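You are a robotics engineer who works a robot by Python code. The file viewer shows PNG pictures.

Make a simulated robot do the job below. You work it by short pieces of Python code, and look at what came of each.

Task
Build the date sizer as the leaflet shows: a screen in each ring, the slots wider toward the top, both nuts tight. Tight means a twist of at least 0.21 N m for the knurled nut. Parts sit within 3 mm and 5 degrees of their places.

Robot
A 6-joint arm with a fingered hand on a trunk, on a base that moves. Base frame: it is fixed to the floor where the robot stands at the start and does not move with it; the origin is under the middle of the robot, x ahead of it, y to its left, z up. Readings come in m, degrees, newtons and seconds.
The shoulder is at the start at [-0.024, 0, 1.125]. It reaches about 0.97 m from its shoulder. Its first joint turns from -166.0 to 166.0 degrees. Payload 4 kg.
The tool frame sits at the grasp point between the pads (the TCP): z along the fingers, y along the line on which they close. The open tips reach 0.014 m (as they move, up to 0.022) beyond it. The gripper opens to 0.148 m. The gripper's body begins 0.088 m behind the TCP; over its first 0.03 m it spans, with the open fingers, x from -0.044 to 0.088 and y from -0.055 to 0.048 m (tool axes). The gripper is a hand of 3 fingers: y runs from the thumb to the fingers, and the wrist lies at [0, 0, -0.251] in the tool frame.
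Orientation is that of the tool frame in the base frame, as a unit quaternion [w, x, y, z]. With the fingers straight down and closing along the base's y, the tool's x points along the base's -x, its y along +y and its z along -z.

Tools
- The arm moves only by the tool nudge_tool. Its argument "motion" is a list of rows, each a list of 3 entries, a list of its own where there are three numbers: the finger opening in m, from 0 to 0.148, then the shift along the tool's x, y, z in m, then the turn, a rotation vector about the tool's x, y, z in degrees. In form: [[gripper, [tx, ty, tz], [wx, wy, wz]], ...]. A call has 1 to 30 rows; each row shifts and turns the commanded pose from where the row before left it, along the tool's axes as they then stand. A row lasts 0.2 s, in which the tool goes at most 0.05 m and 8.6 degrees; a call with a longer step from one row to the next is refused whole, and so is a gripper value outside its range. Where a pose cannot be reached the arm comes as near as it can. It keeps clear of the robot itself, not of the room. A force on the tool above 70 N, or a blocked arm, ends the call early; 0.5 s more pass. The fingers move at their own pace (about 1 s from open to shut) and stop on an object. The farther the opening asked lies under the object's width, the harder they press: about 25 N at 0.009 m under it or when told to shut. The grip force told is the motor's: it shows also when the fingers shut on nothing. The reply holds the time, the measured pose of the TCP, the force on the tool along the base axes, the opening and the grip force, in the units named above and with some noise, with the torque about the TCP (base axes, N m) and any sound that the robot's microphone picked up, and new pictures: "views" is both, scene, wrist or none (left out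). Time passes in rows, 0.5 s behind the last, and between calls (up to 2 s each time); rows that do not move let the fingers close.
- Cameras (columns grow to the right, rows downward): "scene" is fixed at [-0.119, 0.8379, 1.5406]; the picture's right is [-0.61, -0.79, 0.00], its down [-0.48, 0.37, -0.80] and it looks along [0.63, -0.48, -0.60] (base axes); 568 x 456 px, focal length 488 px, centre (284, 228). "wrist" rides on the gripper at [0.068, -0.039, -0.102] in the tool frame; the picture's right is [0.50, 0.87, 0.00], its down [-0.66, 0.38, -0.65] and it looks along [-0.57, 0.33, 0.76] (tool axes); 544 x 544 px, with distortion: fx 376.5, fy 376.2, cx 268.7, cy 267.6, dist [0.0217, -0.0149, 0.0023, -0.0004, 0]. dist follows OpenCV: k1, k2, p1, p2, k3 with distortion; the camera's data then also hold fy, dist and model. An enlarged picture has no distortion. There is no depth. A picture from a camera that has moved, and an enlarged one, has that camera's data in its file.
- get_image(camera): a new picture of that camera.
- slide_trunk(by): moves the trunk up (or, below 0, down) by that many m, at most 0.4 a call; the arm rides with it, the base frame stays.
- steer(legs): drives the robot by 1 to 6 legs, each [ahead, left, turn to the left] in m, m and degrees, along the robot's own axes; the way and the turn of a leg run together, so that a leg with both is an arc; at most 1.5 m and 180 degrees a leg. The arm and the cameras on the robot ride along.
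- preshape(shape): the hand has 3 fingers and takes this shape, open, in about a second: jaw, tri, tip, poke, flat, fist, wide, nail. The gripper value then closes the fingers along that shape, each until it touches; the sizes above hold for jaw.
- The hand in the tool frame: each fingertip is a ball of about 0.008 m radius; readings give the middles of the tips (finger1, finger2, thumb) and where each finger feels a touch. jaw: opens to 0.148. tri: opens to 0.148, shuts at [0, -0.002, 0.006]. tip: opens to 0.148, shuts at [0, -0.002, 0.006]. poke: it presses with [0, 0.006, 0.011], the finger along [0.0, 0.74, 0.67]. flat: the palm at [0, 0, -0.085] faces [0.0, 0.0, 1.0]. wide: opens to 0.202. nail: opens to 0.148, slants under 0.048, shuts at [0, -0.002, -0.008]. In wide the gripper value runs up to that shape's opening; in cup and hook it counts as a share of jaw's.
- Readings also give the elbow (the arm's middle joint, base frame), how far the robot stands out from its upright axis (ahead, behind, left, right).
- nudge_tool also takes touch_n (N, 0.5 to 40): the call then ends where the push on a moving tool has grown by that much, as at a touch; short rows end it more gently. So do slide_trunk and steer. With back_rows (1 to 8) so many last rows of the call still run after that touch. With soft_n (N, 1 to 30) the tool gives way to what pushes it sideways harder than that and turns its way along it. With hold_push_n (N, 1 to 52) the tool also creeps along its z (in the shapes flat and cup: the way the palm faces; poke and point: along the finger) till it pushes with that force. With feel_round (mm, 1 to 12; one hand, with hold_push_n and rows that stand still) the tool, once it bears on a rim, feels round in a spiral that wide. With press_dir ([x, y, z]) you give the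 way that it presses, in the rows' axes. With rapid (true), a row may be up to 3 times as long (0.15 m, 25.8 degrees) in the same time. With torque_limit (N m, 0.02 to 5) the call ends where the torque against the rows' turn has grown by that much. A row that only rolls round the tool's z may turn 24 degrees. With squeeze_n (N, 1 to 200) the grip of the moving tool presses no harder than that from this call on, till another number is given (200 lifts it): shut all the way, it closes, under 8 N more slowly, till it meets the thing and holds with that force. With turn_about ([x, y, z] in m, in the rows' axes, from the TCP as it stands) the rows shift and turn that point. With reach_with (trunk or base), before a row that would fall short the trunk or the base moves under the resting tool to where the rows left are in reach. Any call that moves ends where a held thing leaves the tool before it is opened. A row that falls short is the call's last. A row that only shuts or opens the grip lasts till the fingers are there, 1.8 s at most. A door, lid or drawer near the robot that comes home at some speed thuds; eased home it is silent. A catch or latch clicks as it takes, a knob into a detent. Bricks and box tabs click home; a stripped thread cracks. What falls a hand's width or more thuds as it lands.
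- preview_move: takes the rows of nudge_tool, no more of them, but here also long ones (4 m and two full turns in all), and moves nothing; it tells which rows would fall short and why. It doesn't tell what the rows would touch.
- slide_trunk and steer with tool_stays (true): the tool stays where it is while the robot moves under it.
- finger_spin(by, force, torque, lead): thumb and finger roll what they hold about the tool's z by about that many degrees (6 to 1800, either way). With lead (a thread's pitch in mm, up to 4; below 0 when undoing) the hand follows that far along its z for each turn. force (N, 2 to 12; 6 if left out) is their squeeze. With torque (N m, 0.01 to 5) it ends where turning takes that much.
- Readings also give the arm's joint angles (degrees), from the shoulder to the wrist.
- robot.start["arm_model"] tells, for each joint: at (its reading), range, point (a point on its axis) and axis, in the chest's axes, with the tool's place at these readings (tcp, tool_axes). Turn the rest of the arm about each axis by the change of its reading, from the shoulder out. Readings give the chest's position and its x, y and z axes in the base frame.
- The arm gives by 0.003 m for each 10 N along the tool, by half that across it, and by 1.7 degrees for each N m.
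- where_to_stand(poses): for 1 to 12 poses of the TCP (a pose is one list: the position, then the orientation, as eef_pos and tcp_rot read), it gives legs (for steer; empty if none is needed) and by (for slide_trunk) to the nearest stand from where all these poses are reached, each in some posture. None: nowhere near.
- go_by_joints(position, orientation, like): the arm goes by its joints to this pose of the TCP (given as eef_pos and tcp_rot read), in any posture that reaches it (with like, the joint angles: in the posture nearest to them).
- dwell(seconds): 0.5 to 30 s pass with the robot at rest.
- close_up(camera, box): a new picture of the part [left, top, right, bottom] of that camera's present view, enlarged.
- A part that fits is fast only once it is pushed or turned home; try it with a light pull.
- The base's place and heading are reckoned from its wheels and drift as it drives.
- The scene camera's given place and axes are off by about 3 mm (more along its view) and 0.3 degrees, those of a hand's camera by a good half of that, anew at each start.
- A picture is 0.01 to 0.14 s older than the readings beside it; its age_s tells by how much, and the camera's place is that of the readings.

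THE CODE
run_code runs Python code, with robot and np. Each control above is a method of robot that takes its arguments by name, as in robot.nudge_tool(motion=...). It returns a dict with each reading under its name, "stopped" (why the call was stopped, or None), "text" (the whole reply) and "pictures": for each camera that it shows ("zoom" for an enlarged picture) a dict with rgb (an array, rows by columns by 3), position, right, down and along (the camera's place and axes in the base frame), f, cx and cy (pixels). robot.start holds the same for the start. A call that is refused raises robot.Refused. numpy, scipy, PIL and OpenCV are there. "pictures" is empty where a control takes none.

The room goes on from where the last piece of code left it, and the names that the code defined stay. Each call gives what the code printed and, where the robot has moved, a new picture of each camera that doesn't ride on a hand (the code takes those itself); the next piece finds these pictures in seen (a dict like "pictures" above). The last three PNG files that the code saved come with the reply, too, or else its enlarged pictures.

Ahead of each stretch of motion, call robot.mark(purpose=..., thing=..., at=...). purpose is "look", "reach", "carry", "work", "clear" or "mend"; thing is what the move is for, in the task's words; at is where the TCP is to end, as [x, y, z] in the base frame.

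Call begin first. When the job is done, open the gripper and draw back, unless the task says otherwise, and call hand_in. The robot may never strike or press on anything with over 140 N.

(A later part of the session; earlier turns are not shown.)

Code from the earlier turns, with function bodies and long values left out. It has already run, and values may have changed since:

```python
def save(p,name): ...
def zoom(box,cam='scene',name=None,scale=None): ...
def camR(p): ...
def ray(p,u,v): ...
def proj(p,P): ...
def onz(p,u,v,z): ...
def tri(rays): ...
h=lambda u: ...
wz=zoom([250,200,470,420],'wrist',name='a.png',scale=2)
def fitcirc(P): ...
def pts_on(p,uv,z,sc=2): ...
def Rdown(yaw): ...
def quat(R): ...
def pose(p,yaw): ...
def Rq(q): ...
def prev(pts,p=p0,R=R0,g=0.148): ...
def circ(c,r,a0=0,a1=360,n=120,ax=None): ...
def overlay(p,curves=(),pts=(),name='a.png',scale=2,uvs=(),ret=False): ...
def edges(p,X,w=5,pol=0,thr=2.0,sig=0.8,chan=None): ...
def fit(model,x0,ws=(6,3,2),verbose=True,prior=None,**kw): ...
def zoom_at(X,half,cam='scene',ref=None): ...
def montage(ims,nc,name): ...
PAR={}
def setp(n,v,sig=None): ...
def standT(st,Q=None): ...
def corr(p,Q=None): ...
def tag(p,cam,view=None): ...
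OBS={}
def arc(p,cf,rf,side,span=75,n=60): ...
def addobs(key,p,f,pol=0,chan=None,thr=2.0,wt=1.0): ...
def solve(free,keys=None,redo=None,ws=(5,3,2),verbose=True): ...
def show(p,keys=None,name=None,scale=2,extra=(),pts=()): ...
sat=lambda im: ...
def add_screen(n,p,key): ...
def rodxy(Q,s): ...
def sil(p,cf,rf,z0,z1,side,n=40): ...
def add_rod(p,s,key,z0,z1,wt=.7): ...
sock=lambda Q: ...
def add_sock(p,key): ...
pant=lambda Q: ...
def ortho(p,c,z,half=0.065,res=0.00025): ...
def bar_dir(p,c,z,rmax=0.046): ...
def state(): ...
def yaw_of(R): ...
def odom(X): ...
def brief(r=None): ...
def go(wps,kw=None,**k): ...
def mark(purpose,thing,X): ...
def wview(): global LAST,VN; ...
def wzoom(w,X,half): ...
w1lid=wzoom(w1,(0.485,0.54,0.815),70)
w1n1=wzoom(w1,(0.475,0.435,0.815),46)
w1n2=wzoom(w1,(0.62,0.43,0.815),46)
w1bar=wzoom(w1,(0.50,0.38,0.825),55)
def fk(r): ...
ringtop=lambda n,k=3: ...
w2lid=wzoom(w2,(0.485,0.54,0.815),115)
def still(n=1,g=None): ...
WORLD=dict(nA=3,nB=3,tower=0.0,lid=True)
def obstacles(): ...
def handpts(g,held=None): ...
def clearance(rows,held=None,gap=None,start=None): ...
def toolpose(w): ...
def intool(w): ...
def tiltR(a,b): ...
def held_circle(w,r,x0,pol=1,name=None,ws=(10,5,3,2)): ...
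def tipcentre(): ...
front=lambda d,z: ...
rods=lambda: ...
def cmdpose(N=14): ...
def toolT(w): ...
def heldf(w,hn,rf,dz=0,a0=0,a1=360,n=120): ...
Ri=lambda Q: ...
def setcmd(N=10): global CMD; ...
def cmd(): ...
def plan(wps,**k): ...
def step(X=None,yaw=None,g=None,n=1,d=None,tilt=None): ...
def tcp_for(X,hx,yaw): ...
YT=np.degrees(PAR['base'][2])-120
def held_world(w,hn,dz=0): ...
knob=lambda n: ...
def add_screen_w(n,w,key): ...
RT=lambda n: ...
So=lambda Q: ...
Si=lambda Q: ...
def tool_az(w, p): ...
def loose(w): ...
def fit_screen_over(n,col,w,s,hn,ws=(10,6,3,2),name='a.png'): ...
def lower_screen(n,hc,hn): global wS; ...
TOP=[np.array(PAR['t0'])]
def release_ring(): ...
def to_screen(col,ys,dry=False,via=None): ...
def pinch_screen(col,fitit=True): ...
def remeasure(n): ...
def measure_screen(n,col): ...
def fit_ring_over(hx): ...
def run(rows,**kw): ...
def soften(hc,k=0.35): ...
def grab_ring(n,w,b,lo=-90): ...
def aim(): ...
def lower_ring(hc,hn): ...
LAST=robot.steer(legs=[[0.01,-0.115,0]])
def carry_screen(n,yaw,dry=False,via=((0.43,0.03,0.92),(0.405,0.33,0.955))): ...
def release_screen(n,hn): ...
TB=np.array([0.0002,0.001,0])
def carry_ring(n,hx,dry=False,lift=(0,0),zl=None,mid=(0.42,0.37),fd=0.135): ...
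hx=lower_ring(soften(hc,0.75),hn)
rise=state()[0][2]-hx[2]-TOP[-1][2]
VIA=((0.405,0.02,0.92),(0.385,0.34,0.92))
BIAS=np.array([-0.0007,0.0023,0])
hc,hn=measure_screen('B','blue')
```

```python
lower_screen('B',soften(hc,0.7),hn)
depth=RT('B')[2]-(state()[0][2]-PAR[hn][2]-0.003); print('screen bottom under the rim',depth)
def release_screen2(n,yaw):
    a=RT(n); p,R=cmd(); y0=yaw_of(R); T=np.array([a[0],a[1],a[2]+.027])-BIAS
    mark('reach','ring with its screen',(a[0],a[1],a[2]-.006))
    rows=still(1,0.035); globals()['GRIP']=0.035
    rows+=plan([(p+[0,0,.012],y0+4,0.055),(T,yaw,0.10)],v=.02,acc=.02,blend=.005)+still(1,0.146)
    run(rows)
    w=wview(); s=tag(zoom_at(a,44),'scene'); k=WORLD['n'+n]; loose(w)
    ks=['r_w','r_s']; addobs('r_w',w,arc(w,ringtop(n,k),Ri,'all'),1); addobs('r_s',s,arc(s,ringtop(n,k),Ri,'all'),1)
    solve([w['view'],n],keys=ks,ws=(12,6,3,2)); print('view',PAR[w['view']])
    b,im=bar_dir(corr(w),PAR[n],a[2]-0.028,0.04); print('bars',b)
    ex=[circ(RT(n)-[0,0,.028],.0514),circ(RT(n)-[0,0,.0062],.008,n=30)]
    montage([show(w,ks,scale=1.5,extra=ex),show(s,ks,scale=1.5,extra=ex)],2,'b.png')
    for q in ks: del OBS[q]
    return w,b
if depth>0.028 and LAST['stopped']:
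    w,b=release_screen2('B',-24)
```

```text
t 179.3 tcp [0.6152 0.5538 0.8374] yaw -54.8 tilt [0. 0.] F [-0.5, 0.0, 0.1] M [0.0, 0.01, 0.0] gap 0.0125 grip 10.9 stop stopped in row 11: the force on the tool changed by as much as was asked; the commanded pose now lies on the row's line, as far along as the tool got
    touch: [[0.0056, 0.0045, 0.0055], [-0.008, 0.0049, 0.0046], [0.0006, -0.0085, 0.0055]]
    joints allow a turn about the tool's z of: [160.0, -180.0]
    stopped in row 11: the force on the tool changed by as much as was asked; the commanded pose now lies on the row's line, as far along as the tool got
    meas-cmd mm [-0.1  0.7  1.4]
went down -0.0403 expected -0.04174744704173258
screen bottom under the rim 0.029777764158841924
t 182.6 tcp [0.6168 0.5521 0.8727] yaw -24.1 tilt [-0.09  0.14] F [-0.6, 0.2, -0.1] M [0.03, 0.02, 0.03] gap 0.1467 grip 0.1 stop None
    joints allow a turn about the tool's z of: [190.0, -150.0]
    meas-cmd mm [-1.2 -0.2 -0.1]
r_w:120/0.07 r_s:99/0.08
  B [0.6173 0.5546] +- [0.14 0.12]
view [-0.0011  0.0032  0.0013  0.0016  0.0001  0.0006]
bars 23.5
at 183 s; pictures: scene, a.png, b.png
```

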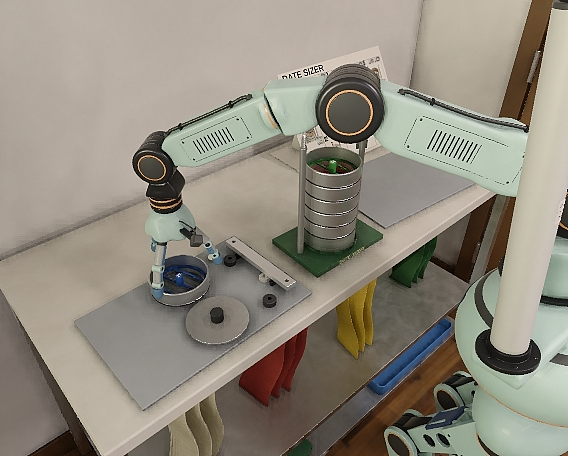

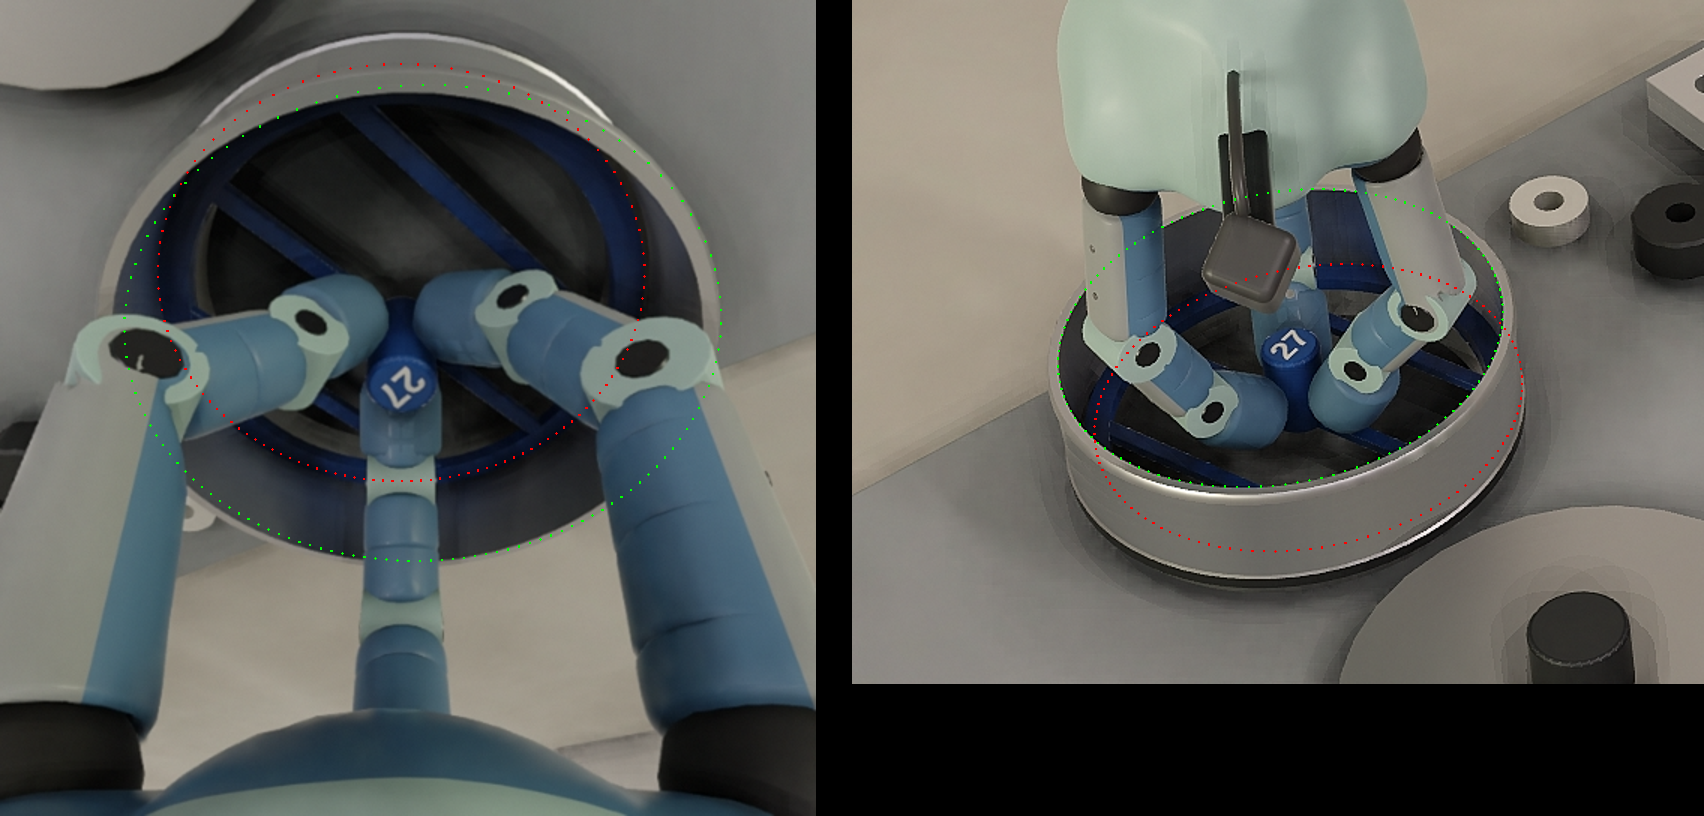

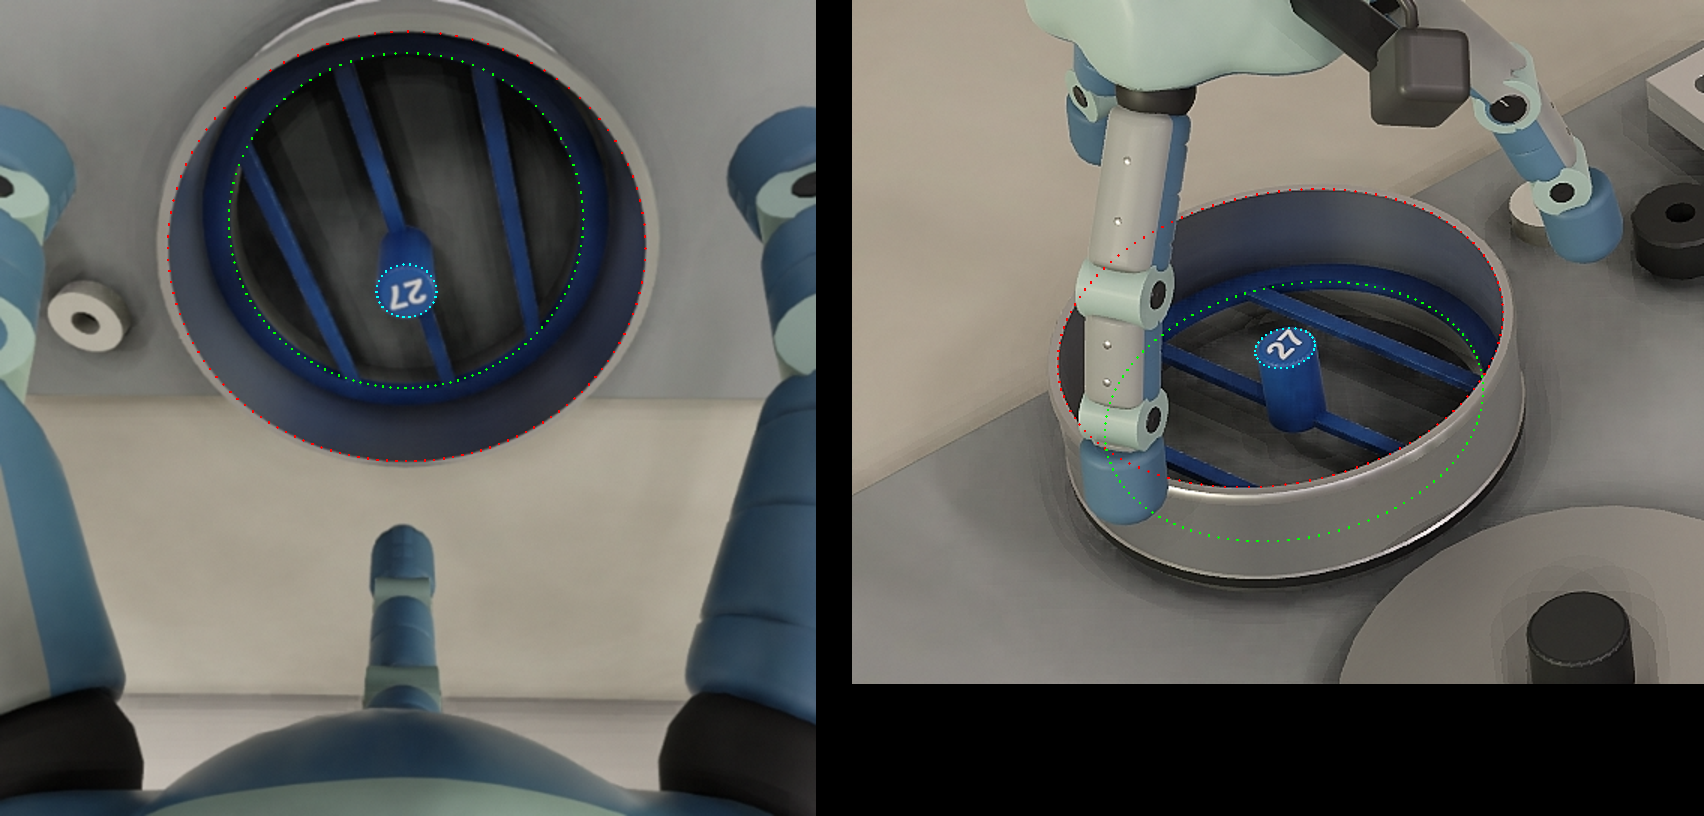

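```python
hx=grab_ring('B',w,b)
def aim():
    d=PAR['base'][:2]-TOP[-1][:2]; L=np.linalg.norm(d); return TOP[-1]+np.r_[d*min(1,.0012/max(L,1e-9)),0]
carry_ring('B',hx,dry=True,zl=0.91)
```

```text
yaw -6.5
{'B': 0.003, 'lid': 0.02}
t 186.2 tcp [0.6189 0.5509 0.8389] yaw -6.6 tilt [-0.1   0.24] F [-0.1, 0.9, 0.0] M [-0.04, 0.04, -0.01] gap 0.1205 grip 14.6 stop None
    mean force: [0.49, -0.05, -0.04]
    touch: [[0.0565, 0.0314, 0.006], [-0.0531, 0.0292, 0.0065], [-0.0003, -0.0611, 0.0061]]
    joints allow a turn about the tool's z of: [210.0, -130.0]
    meas-cmd mm [ 0.6 -0.6 -0. ]
[[0.0606, 0.0343, 0.0062], [-0.0571, 0.0318, 0.0061], [-0.0001, -0.0661, 0.007]] (array([0.0024, 0.0009]), np.float64(0.06706578378559068))
fit [ 0.0006  0.     -0.0065  0.     -0.0042] n 195 inl 195 med 0.06
  tilt deg [ 0.002  -0.2418]
22 {'rodL': 0.021, 'rodR': 0.02, 'lid': 0.01, 'tower': 0.004} every row is in reach
fingertips at the last pose, as now bent (base frame): [[0.51, 0.249, 1.06], [0.612, 0.193, 1.06], [0.516, 0.132, 1.059]]
at 186 s; pictures: scene, a.png
```

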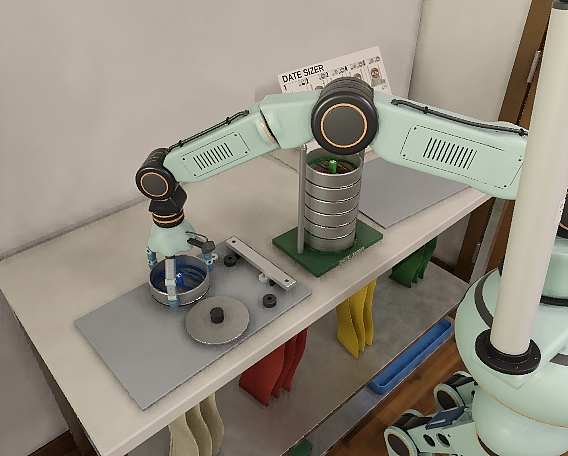

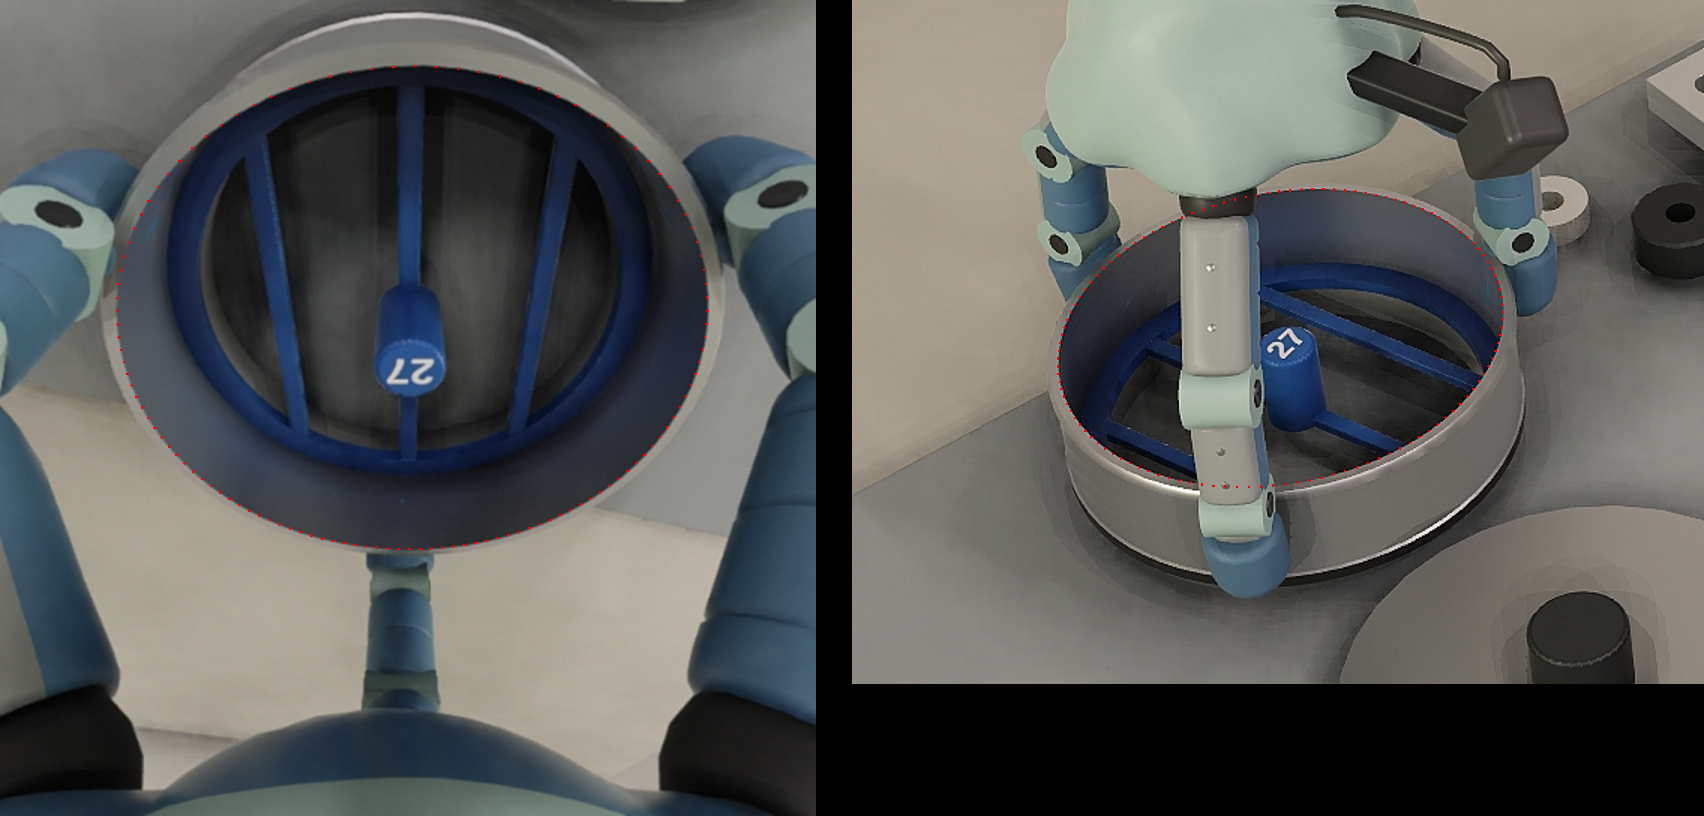

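```python
carry_ring('B',hx,zl=0.91); hc,hn=fit_ring_over(hx)
```

```text
22 {'rodL': 0.021, 'rodR': 0.02, 'lid': 0.01, 'tower': 0.004} every row is in reach
fingertips at the last pose, as now bent (base frame): [[0.51, 0.249, 1.06], [0.612, 0.193, 1.06], [0.516, 0.132, 1.059]]
t 190.8 tcp [0.549  0.1924 1.0667] yaw -27.3 tilt [0.08 0.33] F [-0.2, -1.1, -2.3] M [0.01, -0.04, 0.01] gap 0.1201 grip 15.3 stop None
    touch: [[0.0575, 0.0297, 0.0065], [-0.0525, 0.0293, 0.0068], [-0.0004, -0.061, 0.0053]]
    joints allow a turn about the tool's z of: [210.0, -120.0]
    meas-cmd mm [-0.8  0.6  1. ]
[[0.0607, 0.0335, 0.0071], [-0.0572, 0.0317, 0.0068], [-0.0001, -0.0661, 0.007]]
h63w:197/0.06 h63s:127/0.07
  h63 [ 0.0007 -0.0004 -0.0064 -0.0007 -0.0039] +- [0.04 0.05 0.07 1.53 1.58]
view [ 0.0003  0.0005 -0.0002  0.0013  0.0005  0.0001] ring bottom [0.5492 0.1942 1.0311] tilt [0.087  0.0504] offset mm [-0.3524 -0.0743  6.8146]
at 191 s; pictures: scene, a.png
```

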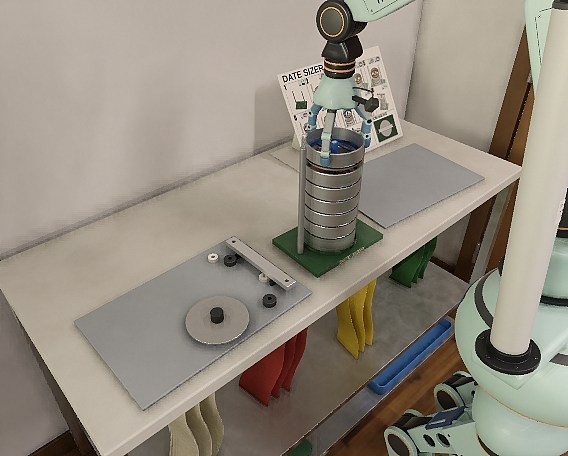

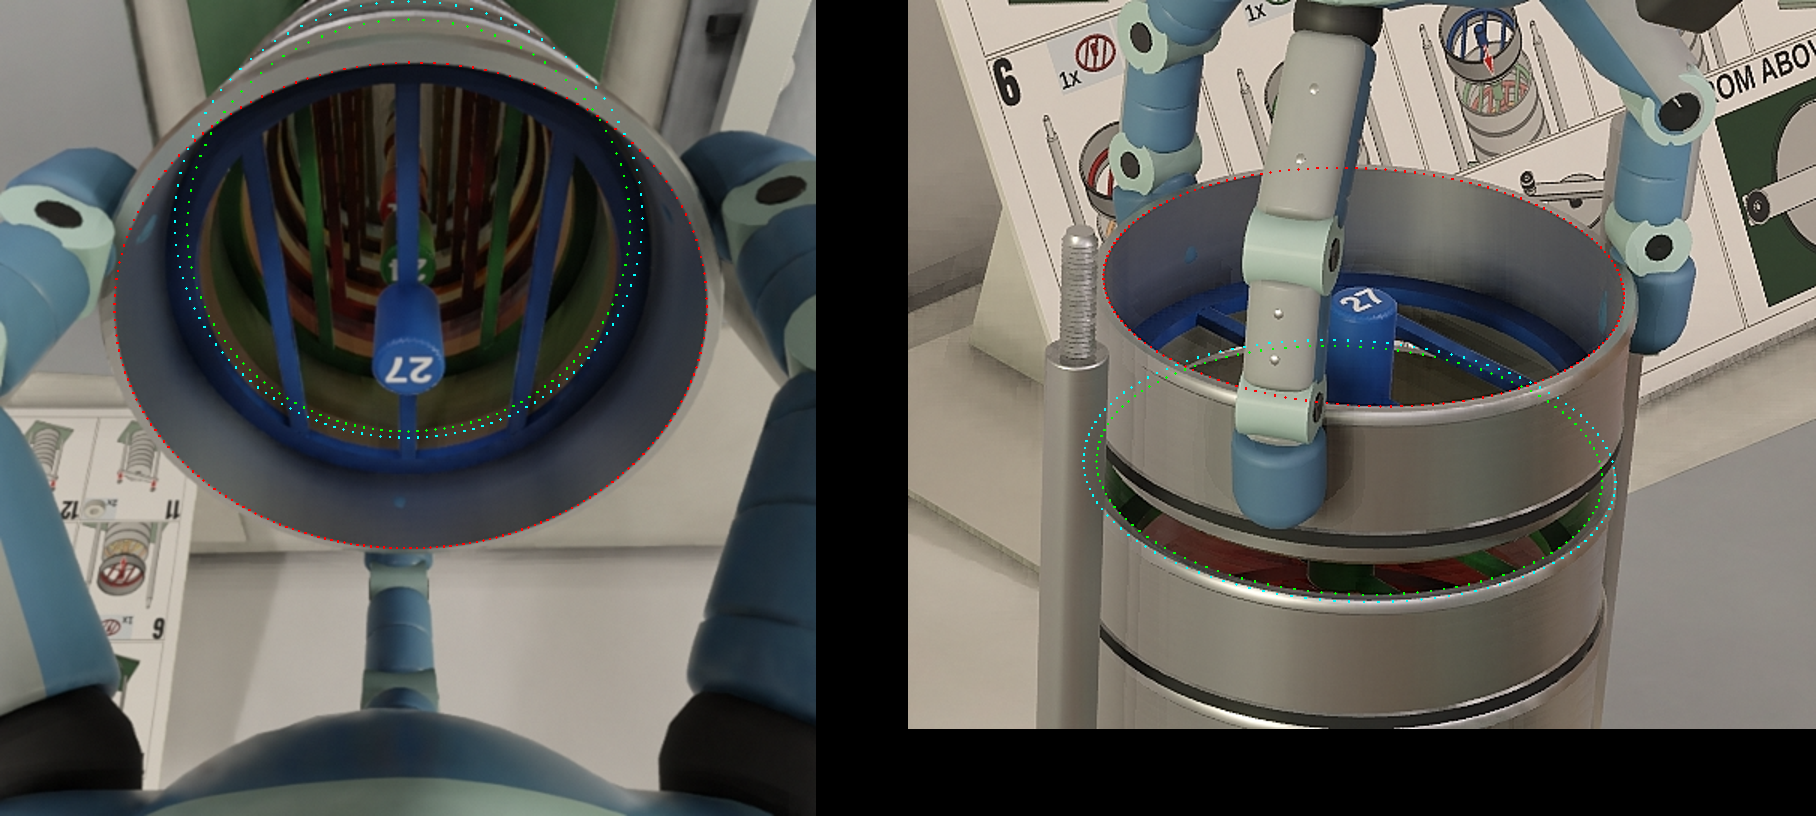

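```python
hx=lower_ring(soften(hc,0.75),hn)
rise=state()[0][2]-hx[2]-TOP[-1][2]; print('rise',rise)
if abs(rise-0.034)<0.0025 and LAST['stopped']:
    release_ring()
zl=tag(zoom_at((0.484,0.541,0.82),36),'scene'); zbar=tag(zoom_at((0.56,0.40,0.82),40),'scene')
overlay(corr(zl),[circ((0.484,0.541,0.815),.0625),circ((0.484,0.541,0.838),.012,n=30)],name='b.png')
overlay(corr(zbar),[],name='c.png')
```

```text
t 192.7 tcp [0.5493 0.1921 1.052 ] yaw -27.3 tilt [-0.06  0.25] F [0.2, 0.4, -0.1] M [0.01, -0.02, 0.02] gap 0.1201 grip 15.0 stop stopped in row 7: the force on the tool changed by as much as was asked; the commanded pose now lies on the row's line, as far along as the tool got
    touch: [[0.0567, 0.0301, 0.0064], [-0.0524, 0.03, 0.0067], [0.0004, -0.0606, 0.0048]]
    joints allow a turn about the tool's z of: [210.0, -120.0]
    stopped in row 7: the force on the tool changed by as much as was asked; the commanded pose now lies on the row's line, as far along as the tool got
    meas-cmd mm [0.3 0.5 0.4]
went down -0.014699999999999935 expected -0.01481456376340428
fit [ 0.0008 -0.0004 -0.0065  0.0006 -0.0045] n 197 inl 196 med 0.05
  tilt deg [ 0.0318 -0.2565]
rim [0.5485 0.1928 1.0584] step [-0.001  -0.0015  0.0341]
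rise 0.03426613999608219
t 193.6 tcp [0.5493 0.1921 1.052 ] yaw -27.3 tilt [0.05 0.22] F [-0.3, 0.1, 0.6] M [0.0, -0.04, 0.0] gap 0.1408 grip 0.0 stop None
    mean force: [-0.08, -0.1, 0.09]
    joints allow a turn about the tool's z of: [210.0, -120.0]
    meas-cmd mm [0.3 0.5 0.4]
t6w:200/0.06 t6s:180/0.08
  t6 [ 0.5487  0.1937  1.0581  0.0003 -0.0005] +- [0.46 0.45 0.34 1.39 1.38]
view [ 0.0002  0.0008 -0.0004  0.0005 -0.      0.0004] step mm [-0.8017 -0.6195 33.8342] tilt [ 0.0181 -0.0282] bars 3.0
at 194 s; pictures: scene, a.png, b.png, c.png
```

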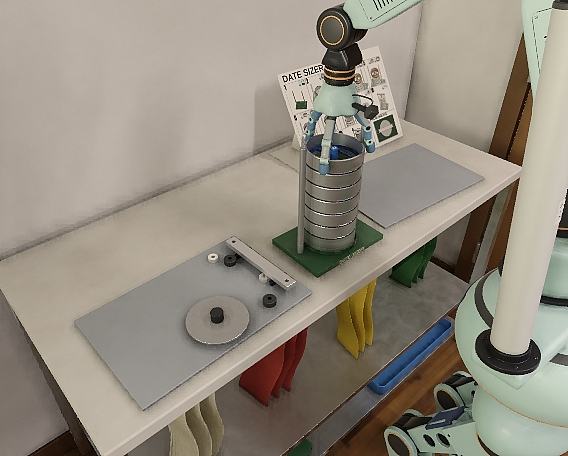

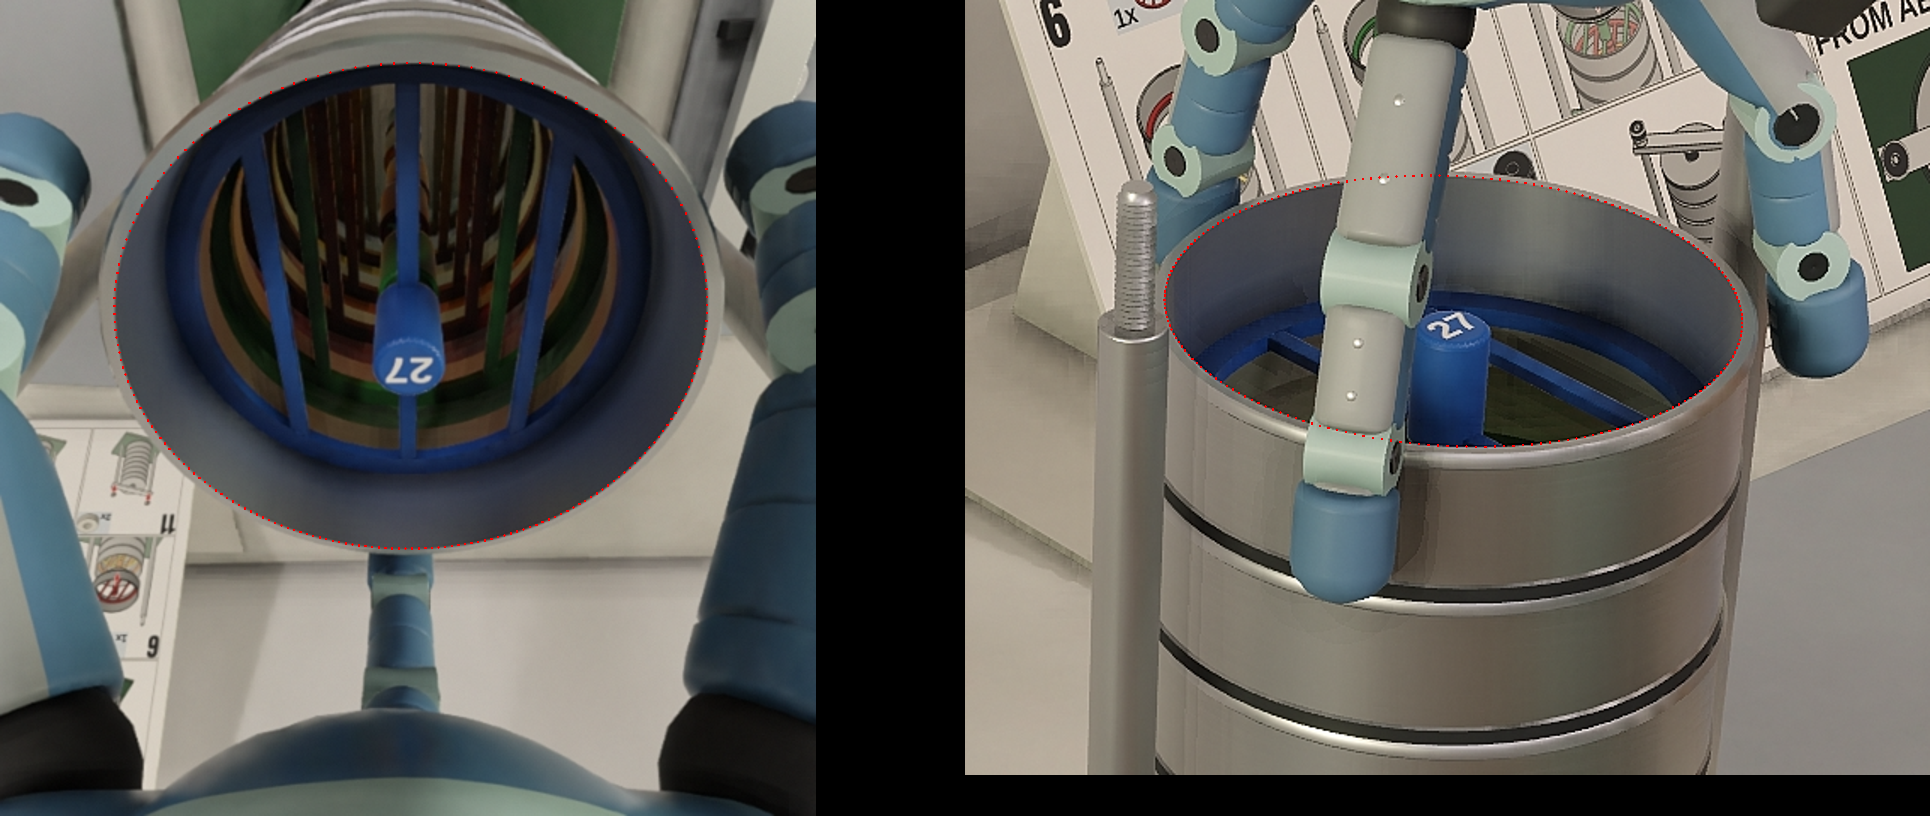

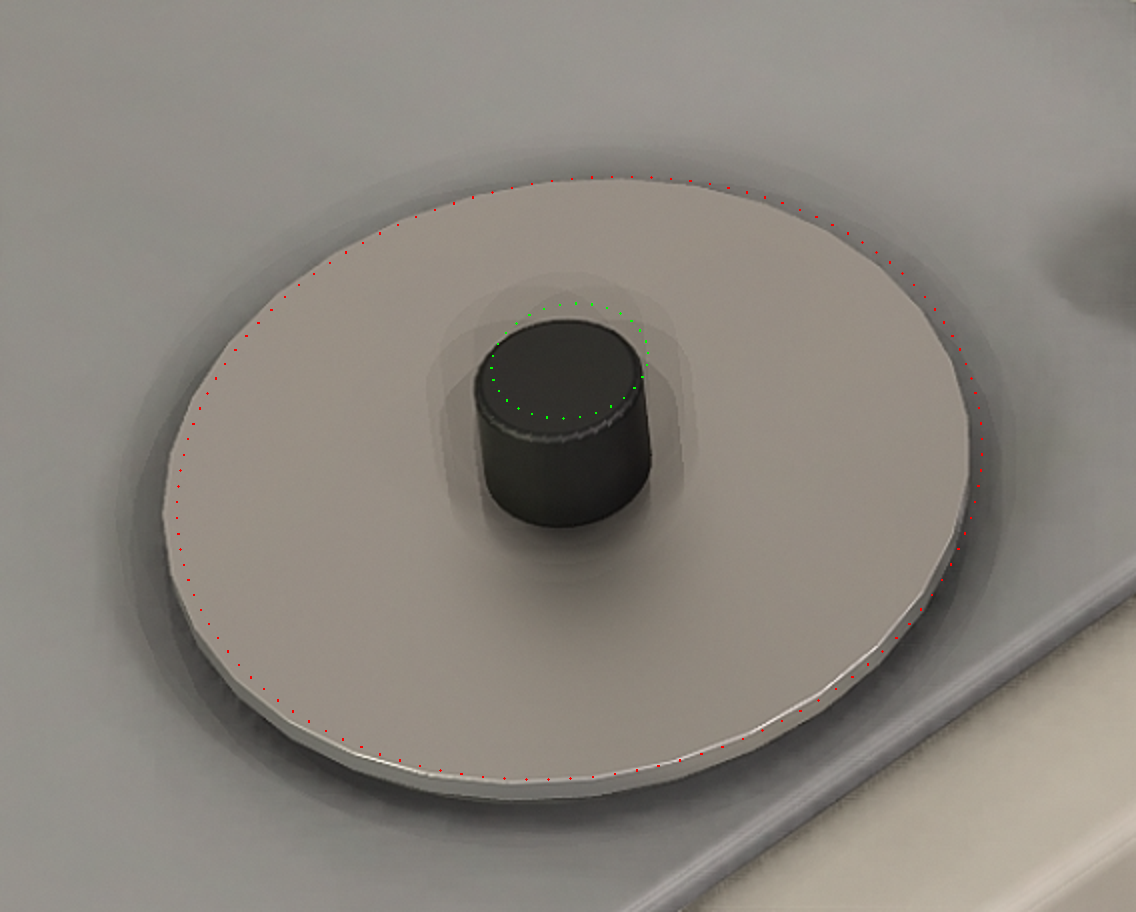

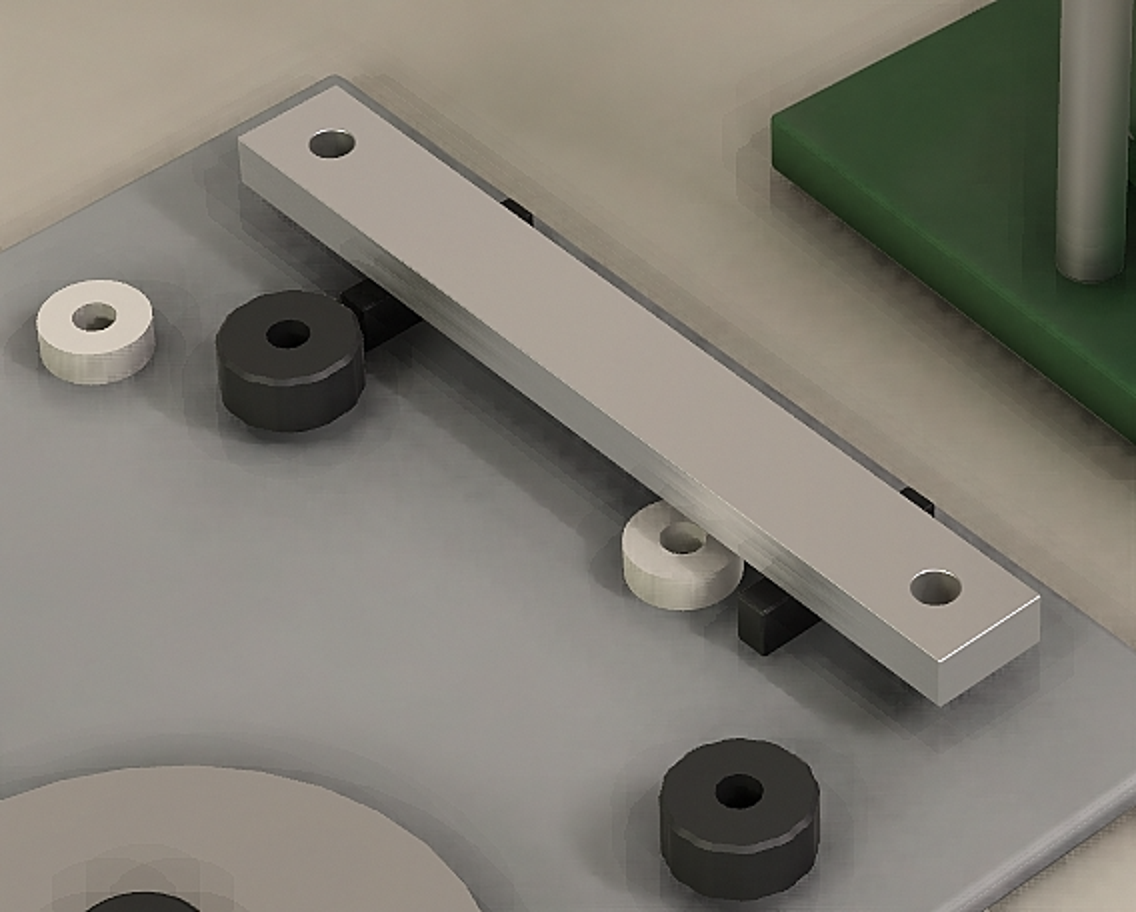

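```python
H=lambda uv,sc=2:((uv[0]+.5)/sc-.5,(uv[1]+.5)/sc-.5)
def T2(*obs): return tri([ray(corr(p),*uv) for p,uv in obs])
print('lid knob top',T2((zl,H((559,379))),(w1lid,(1363-1088,334))))
print('nut1',T2((zbar,H((739,791))),(w1n1,(294,790-544))))
print('nut2',T2((zbar,H((287,334))),(w1n2,(798-544,840-544))))
print('sp2',T2((zbar,H((94,317))),(w1n2,(835-544,948-544))))
print('sp1',T2((zbar,H((683,538))),(w1bar,(1382-1088,921-544))))
print('hole near',T2((zbar,H((936,587))),(w1bar,(1388-1088,735-544))))
print('hole far',T2((zbar,H((332,143))),(wz,H((781,847)))))
print('bar corner top',T2((zbar,H((941,661))),(w1bar,(1497-1088,718-544))),'bottom',T2((zbar,H((941,706))),(w1bar,(1518-1088,683-544))))
print('bar corner top2',T2((zbar,H((1039,597))),(w1bar,(1348-1088,633-544))))
print('block L top near',T2((zbar,H((765,618))),(w1bar,(1467-1088,846-544))),'far end',T2((zbar,H((934,503))),(w1bar,(1207-1088,747-544))))
setp('lid',[0.483,0.543,0.815,0.0625],[.01,.01,.01,.003]); setp('lk',[0.835,0.0127],[.01,.003])
lt=lambda Q:Q['lid'][:3]; ks=[]
X,_=T2((zl,H((559,379))),(w1lid,(1363-1088,334))); PAR['lid'][:2]=X[:2]; PAR['lk'][0]=X[2]
PAR['lid'][2]=tri([ray(corr(zl),*H((566,478))),(np.r_[X[:2],0],np.array([0,0,1.]))])[0][2]
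for p,t in((zl,'zl'),(w1lid,'w1l'),(w2lid,'w2l')):
    addobs(t+'o',p,arc(p,lt,lambda Q:Q['lid'][3],'far',100),-1); addobs(t+'k',p,arc(p,lambda Q:(*Q['lid'][:2],Q['lk'][0]),lambda Q:Q['lk'][1],'far',70,30),1)
    addobs(t+'kb',p,arc(p,lt,lambda Q:Q['lk'][1],'near',70,30),1); ks+=[t+'o',t+'k',t+'kb']
solve(['lid','lk'],keys=ks,ws=(8,4,2))
montage([show(p,ks,scale=1.1) for p in(zl,w1lid,w2lid)],3,'a.png')
```

```text
lid knob top (array([0.4843, 0.5431, 0.8352]), [0.2, 0.2])
nut1 (array([0.4612, 0.4326, 0.8228]), [0.1, 0.1])
nut2 (array([0.6171, 0.4292, 0.8227]), [0.1, 0.1])
sp2 (array([0.6552, 0.4515, 0.8129]), [0.1, 0.1])
sp1 (array([0.5296, 0.396 , 0.8135]), [0.1, 0.1])
hole near (array([0.4764, 0.376 , 0.829 ]), [0.1, 0.1])
hole far (array([0.6566, 0.3926, 0.8278]), [0.1, 0.1])
bar corner top (array([0.4603, 0.3873, 0.8291]), [0.1, 0.1]) bottom (array([0.4604, 0.3873, 0.8176]), [0.2, 0.2])
bar corner top2 (array([0.4633, 0.3621, 0.8284]), [0.2, 0.2])
block L top near (array([0.4996, 0.3984, 0.8163]), [0.1, 0.1]) far end (array([0.5051, 0.3553, 0.8206]), [2.4, 2.4])
zlo:60/0.33 zlk:30/0.10 zlkb:30/0.39 w1lo:60/0.30 w1lk:30/0.36 w1lkb:30/0.12 w2lo:49/0.17 w2lk:30/0.14 w2lkb:29/0.12
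  lid [0.4846 0.5432 0.8156 0.0624] +- [0.09 0.05 0.15 0.09]
  lk [0.8345 0.0129] +- [0.2  0.08]
at 194 s; pictures: a.png
```

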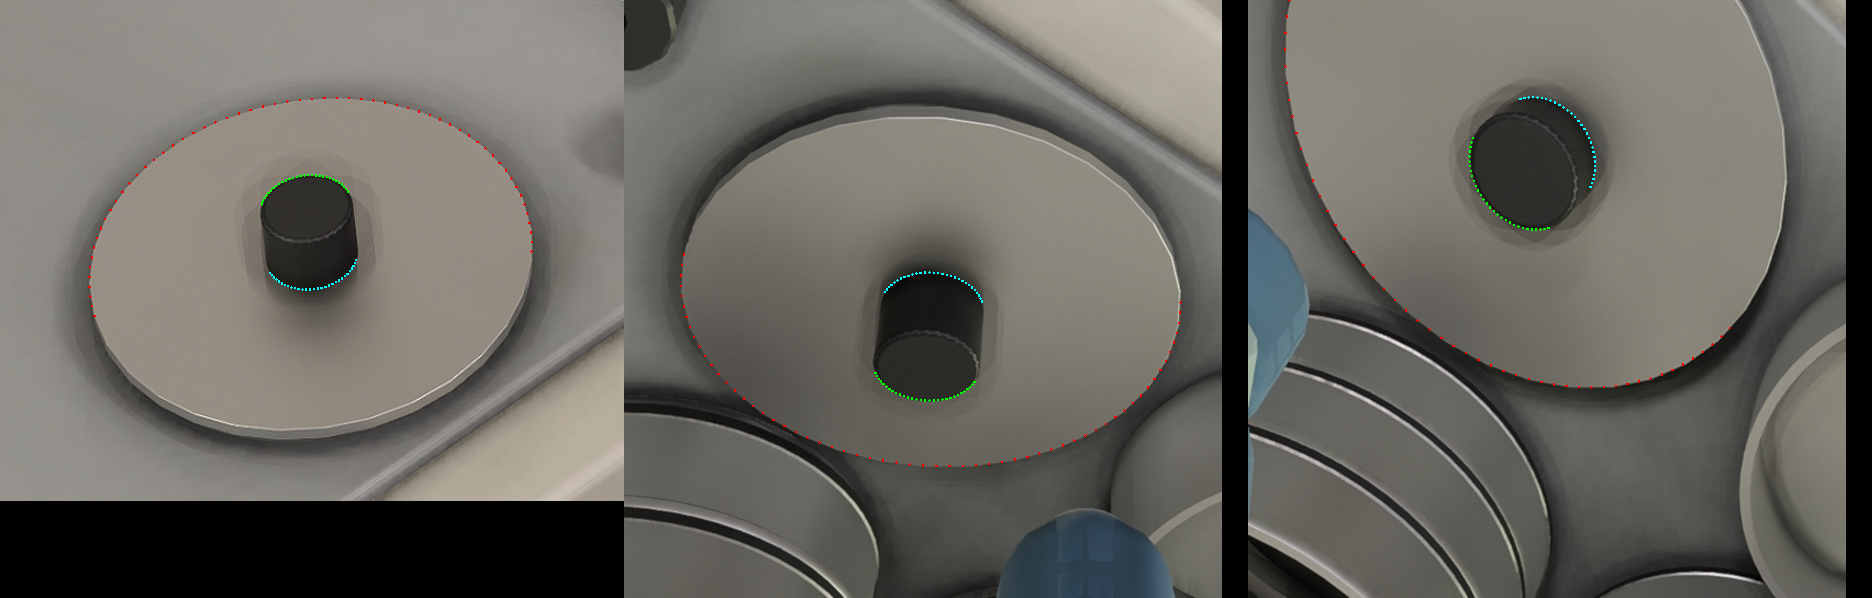

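```python
BIAS=np.array([-0.0007,0.002,0.0007])
p,_=cmd(); c=PAR['lid'][:2]; zg=PAR['lid'][2]+0.0188; zu=p[2]+0.038; G=np.array([*c,zg])-BIAS
rows=plan([((p[0],p[1],zu),YT,0.142),(front(0.125,zu+.003),YT,0.11),((0.43,0.38,1.0),None,0.06),((G[0],G[1],0.875),YT,0.05),(G+[0,0,.005],YT,0.048)],blend=[.015,.07,.12,.025])+still(1,0.048)
pv=robot.preview_move(motion=rows[:30])['text']; print(len(rows),clearance(rows),pv[:100]); assert pv.startswith('every')
mark('reach','lid',(*c,zg)); run(rows)
w=wview(); loose(w)
ks=['lo','lkk','lkb']
addobs('lo',w,arc(w,lt,lambda Q:Q['lid'][3],'all'),-1); addobs('lkk',w,arc(w,lambda Q:(*Q['lid'][:2],Q['lk'][0]),lambda Q:Q['lk'][1],'far',70,30),1); addobs('lkb',w,arc(w,lt,lambda Q:Q['lk'][1],'near',70,30),1)
solve([w['view']],keys=ks,ws=(8,4,2)); print(PAR[w['view']]); show(w,ks,name='a.png')
e=np.array([*c,zg])-toolT(w)(PAR)[0]; print(e)
```

```text
18 {'rodL': 0.027, 'rodR': 0.026, 'lidknob': 0.008, 'lid': 0.005, 'tower': 0.004} every row is in reach
fingertips at the last pose, as now bent (base frame): [[0.44, 0.607, 0.833], 
t 197.5 tcp [0.4844 0.5403 0.8387] yaw -27.3 tilt [-0.06  0.25] F [-0.4, 0.0, -1.1] M [0.01, -0.04, -0.01] gap 0.0495 grip 0.1 stop None
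    joints allow a turn about the tool's z of: [170.0, -160.0]
    meas-cmd mm [-0.9 -0.9 -0. ]
lo:97/0.20 lkk:30/0.13 lkb:30/0.08
[-0.0007  0.0032 -0.0001  0.0012  0.0004  0.0006]
[ 0.0001 -0.0005 -0.004 ]
at 198 s; pictures: scene, a.png
```

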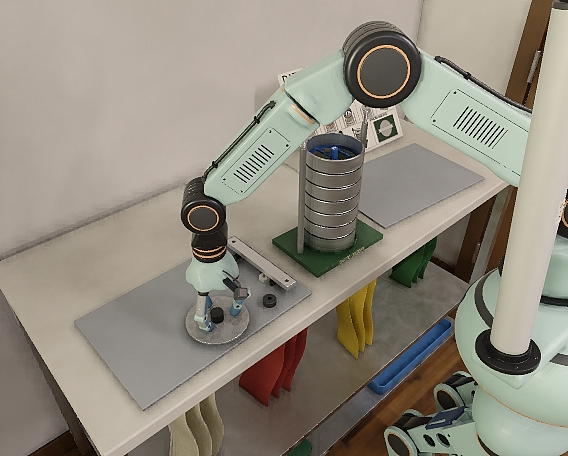

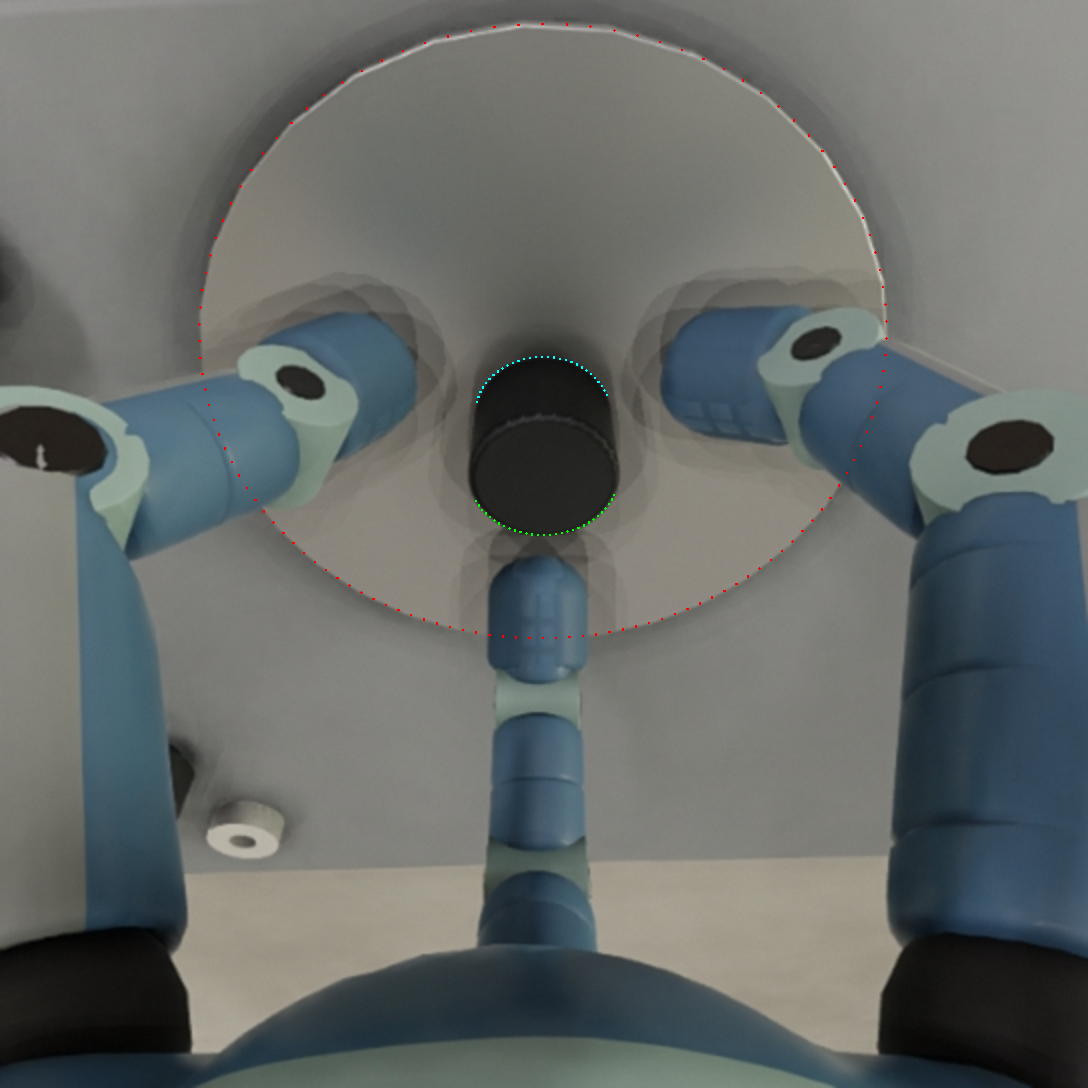

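```python
for q in ks: del OBS[q]
run(step(d=e+0.5*(state()[0]-cmd()[0]),g=0.042)+still(1,0.0)+still(1,0.0),squeeze_n=16); print(LAST['fingertips'],tipcentre())
def held_lid(w,x0):
    q=intool(w); R_=PAR['lid'][3]; hk=PAR['lk'][0]-PAR['lid'][2]
    def m(x):
        ax=tiltR(x[3],x[4]); return [(q,circ(x[:3],R_,n=160,ax=ax),-1),(q,circ(x[:3]-ax[:,2]*hk,PAR['lk'][1],90,210,30,ax),1),(q,circ(x[:3],PAR['lk'][1],-65,5,20,ax),1)]
    x,E=fit(m,x0,ws=(8,4,2)); print('tilt',np.degrees(x[3:]))
    return x,overlay(q,[a[1] for a in m(x)],scale=1.5,ret=True)
w=wview(); hx,im=held_lid(w,[-.001,0,.0188,0,0]); im.save('a.png')
WORLD['lid']=False
top=aim(); T=tcp_for(top+[0,0,.011+.007],hx,YT)-TB; p,R=cmd()
rows=plan([((p[0],p[1],0.885),YT),((0.415,0.38,1.07),None),(front(0.135,T[2]+.016),YT),(T+[0,0,.015],YT),(T,YT)],blend=[.035,.12,.075,.014],v=.043,vend=.008)+still(1)
print(T,len(rows),clearance(rows,held=(.0625,.030),gap=.026),robot.preview_move(motion=rows[:30])['text'][:100])
```

```text
t 199.3 tcp [0.486  0.5405 0.8326] yaw -27.3 tilt [-0.06  0.25] F [0.2, -0.5, 0.2] M [0.02, 0.0, -0.01] gap 0.022 grip 10.8 stop None
    mean force: [-0.29, -0.08, 0.35]
    touch: [[0.0123, 0.008, 0.0059], [-0.0104, 0.0068, 0.0052], [0.0001, -0.0118, 0.005]]
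    joints allow a turn about the tool's z of: [170.0, -160.0]
    meas-cmd mm [ 1.1  0.3 -2.1]
[[0.0166, 0.0103, 0.0059], [-0.0146, 0.0091, 0.0052], [0.0004, -0.0172, 0.0057]] (array([0.0013, 0.0008]), np.float64(0.017990519762686365))
fit [-0.0003  0.0002  0.0189  0.0001 -0.0057] n 174 inl 169 med 0.17
tilt [ 0.0073 -0.3281]
[0.5488 0.1916 1.095 ] 20 {'rodL': 0.021, 'rodR': 0.021, 'tower': 0.005} every row is in reach
fingertips at the last pose, as now bent (base frame): [[0.536, 0.207, 1.089],
at 199 s; pictures: scene, a.png
```

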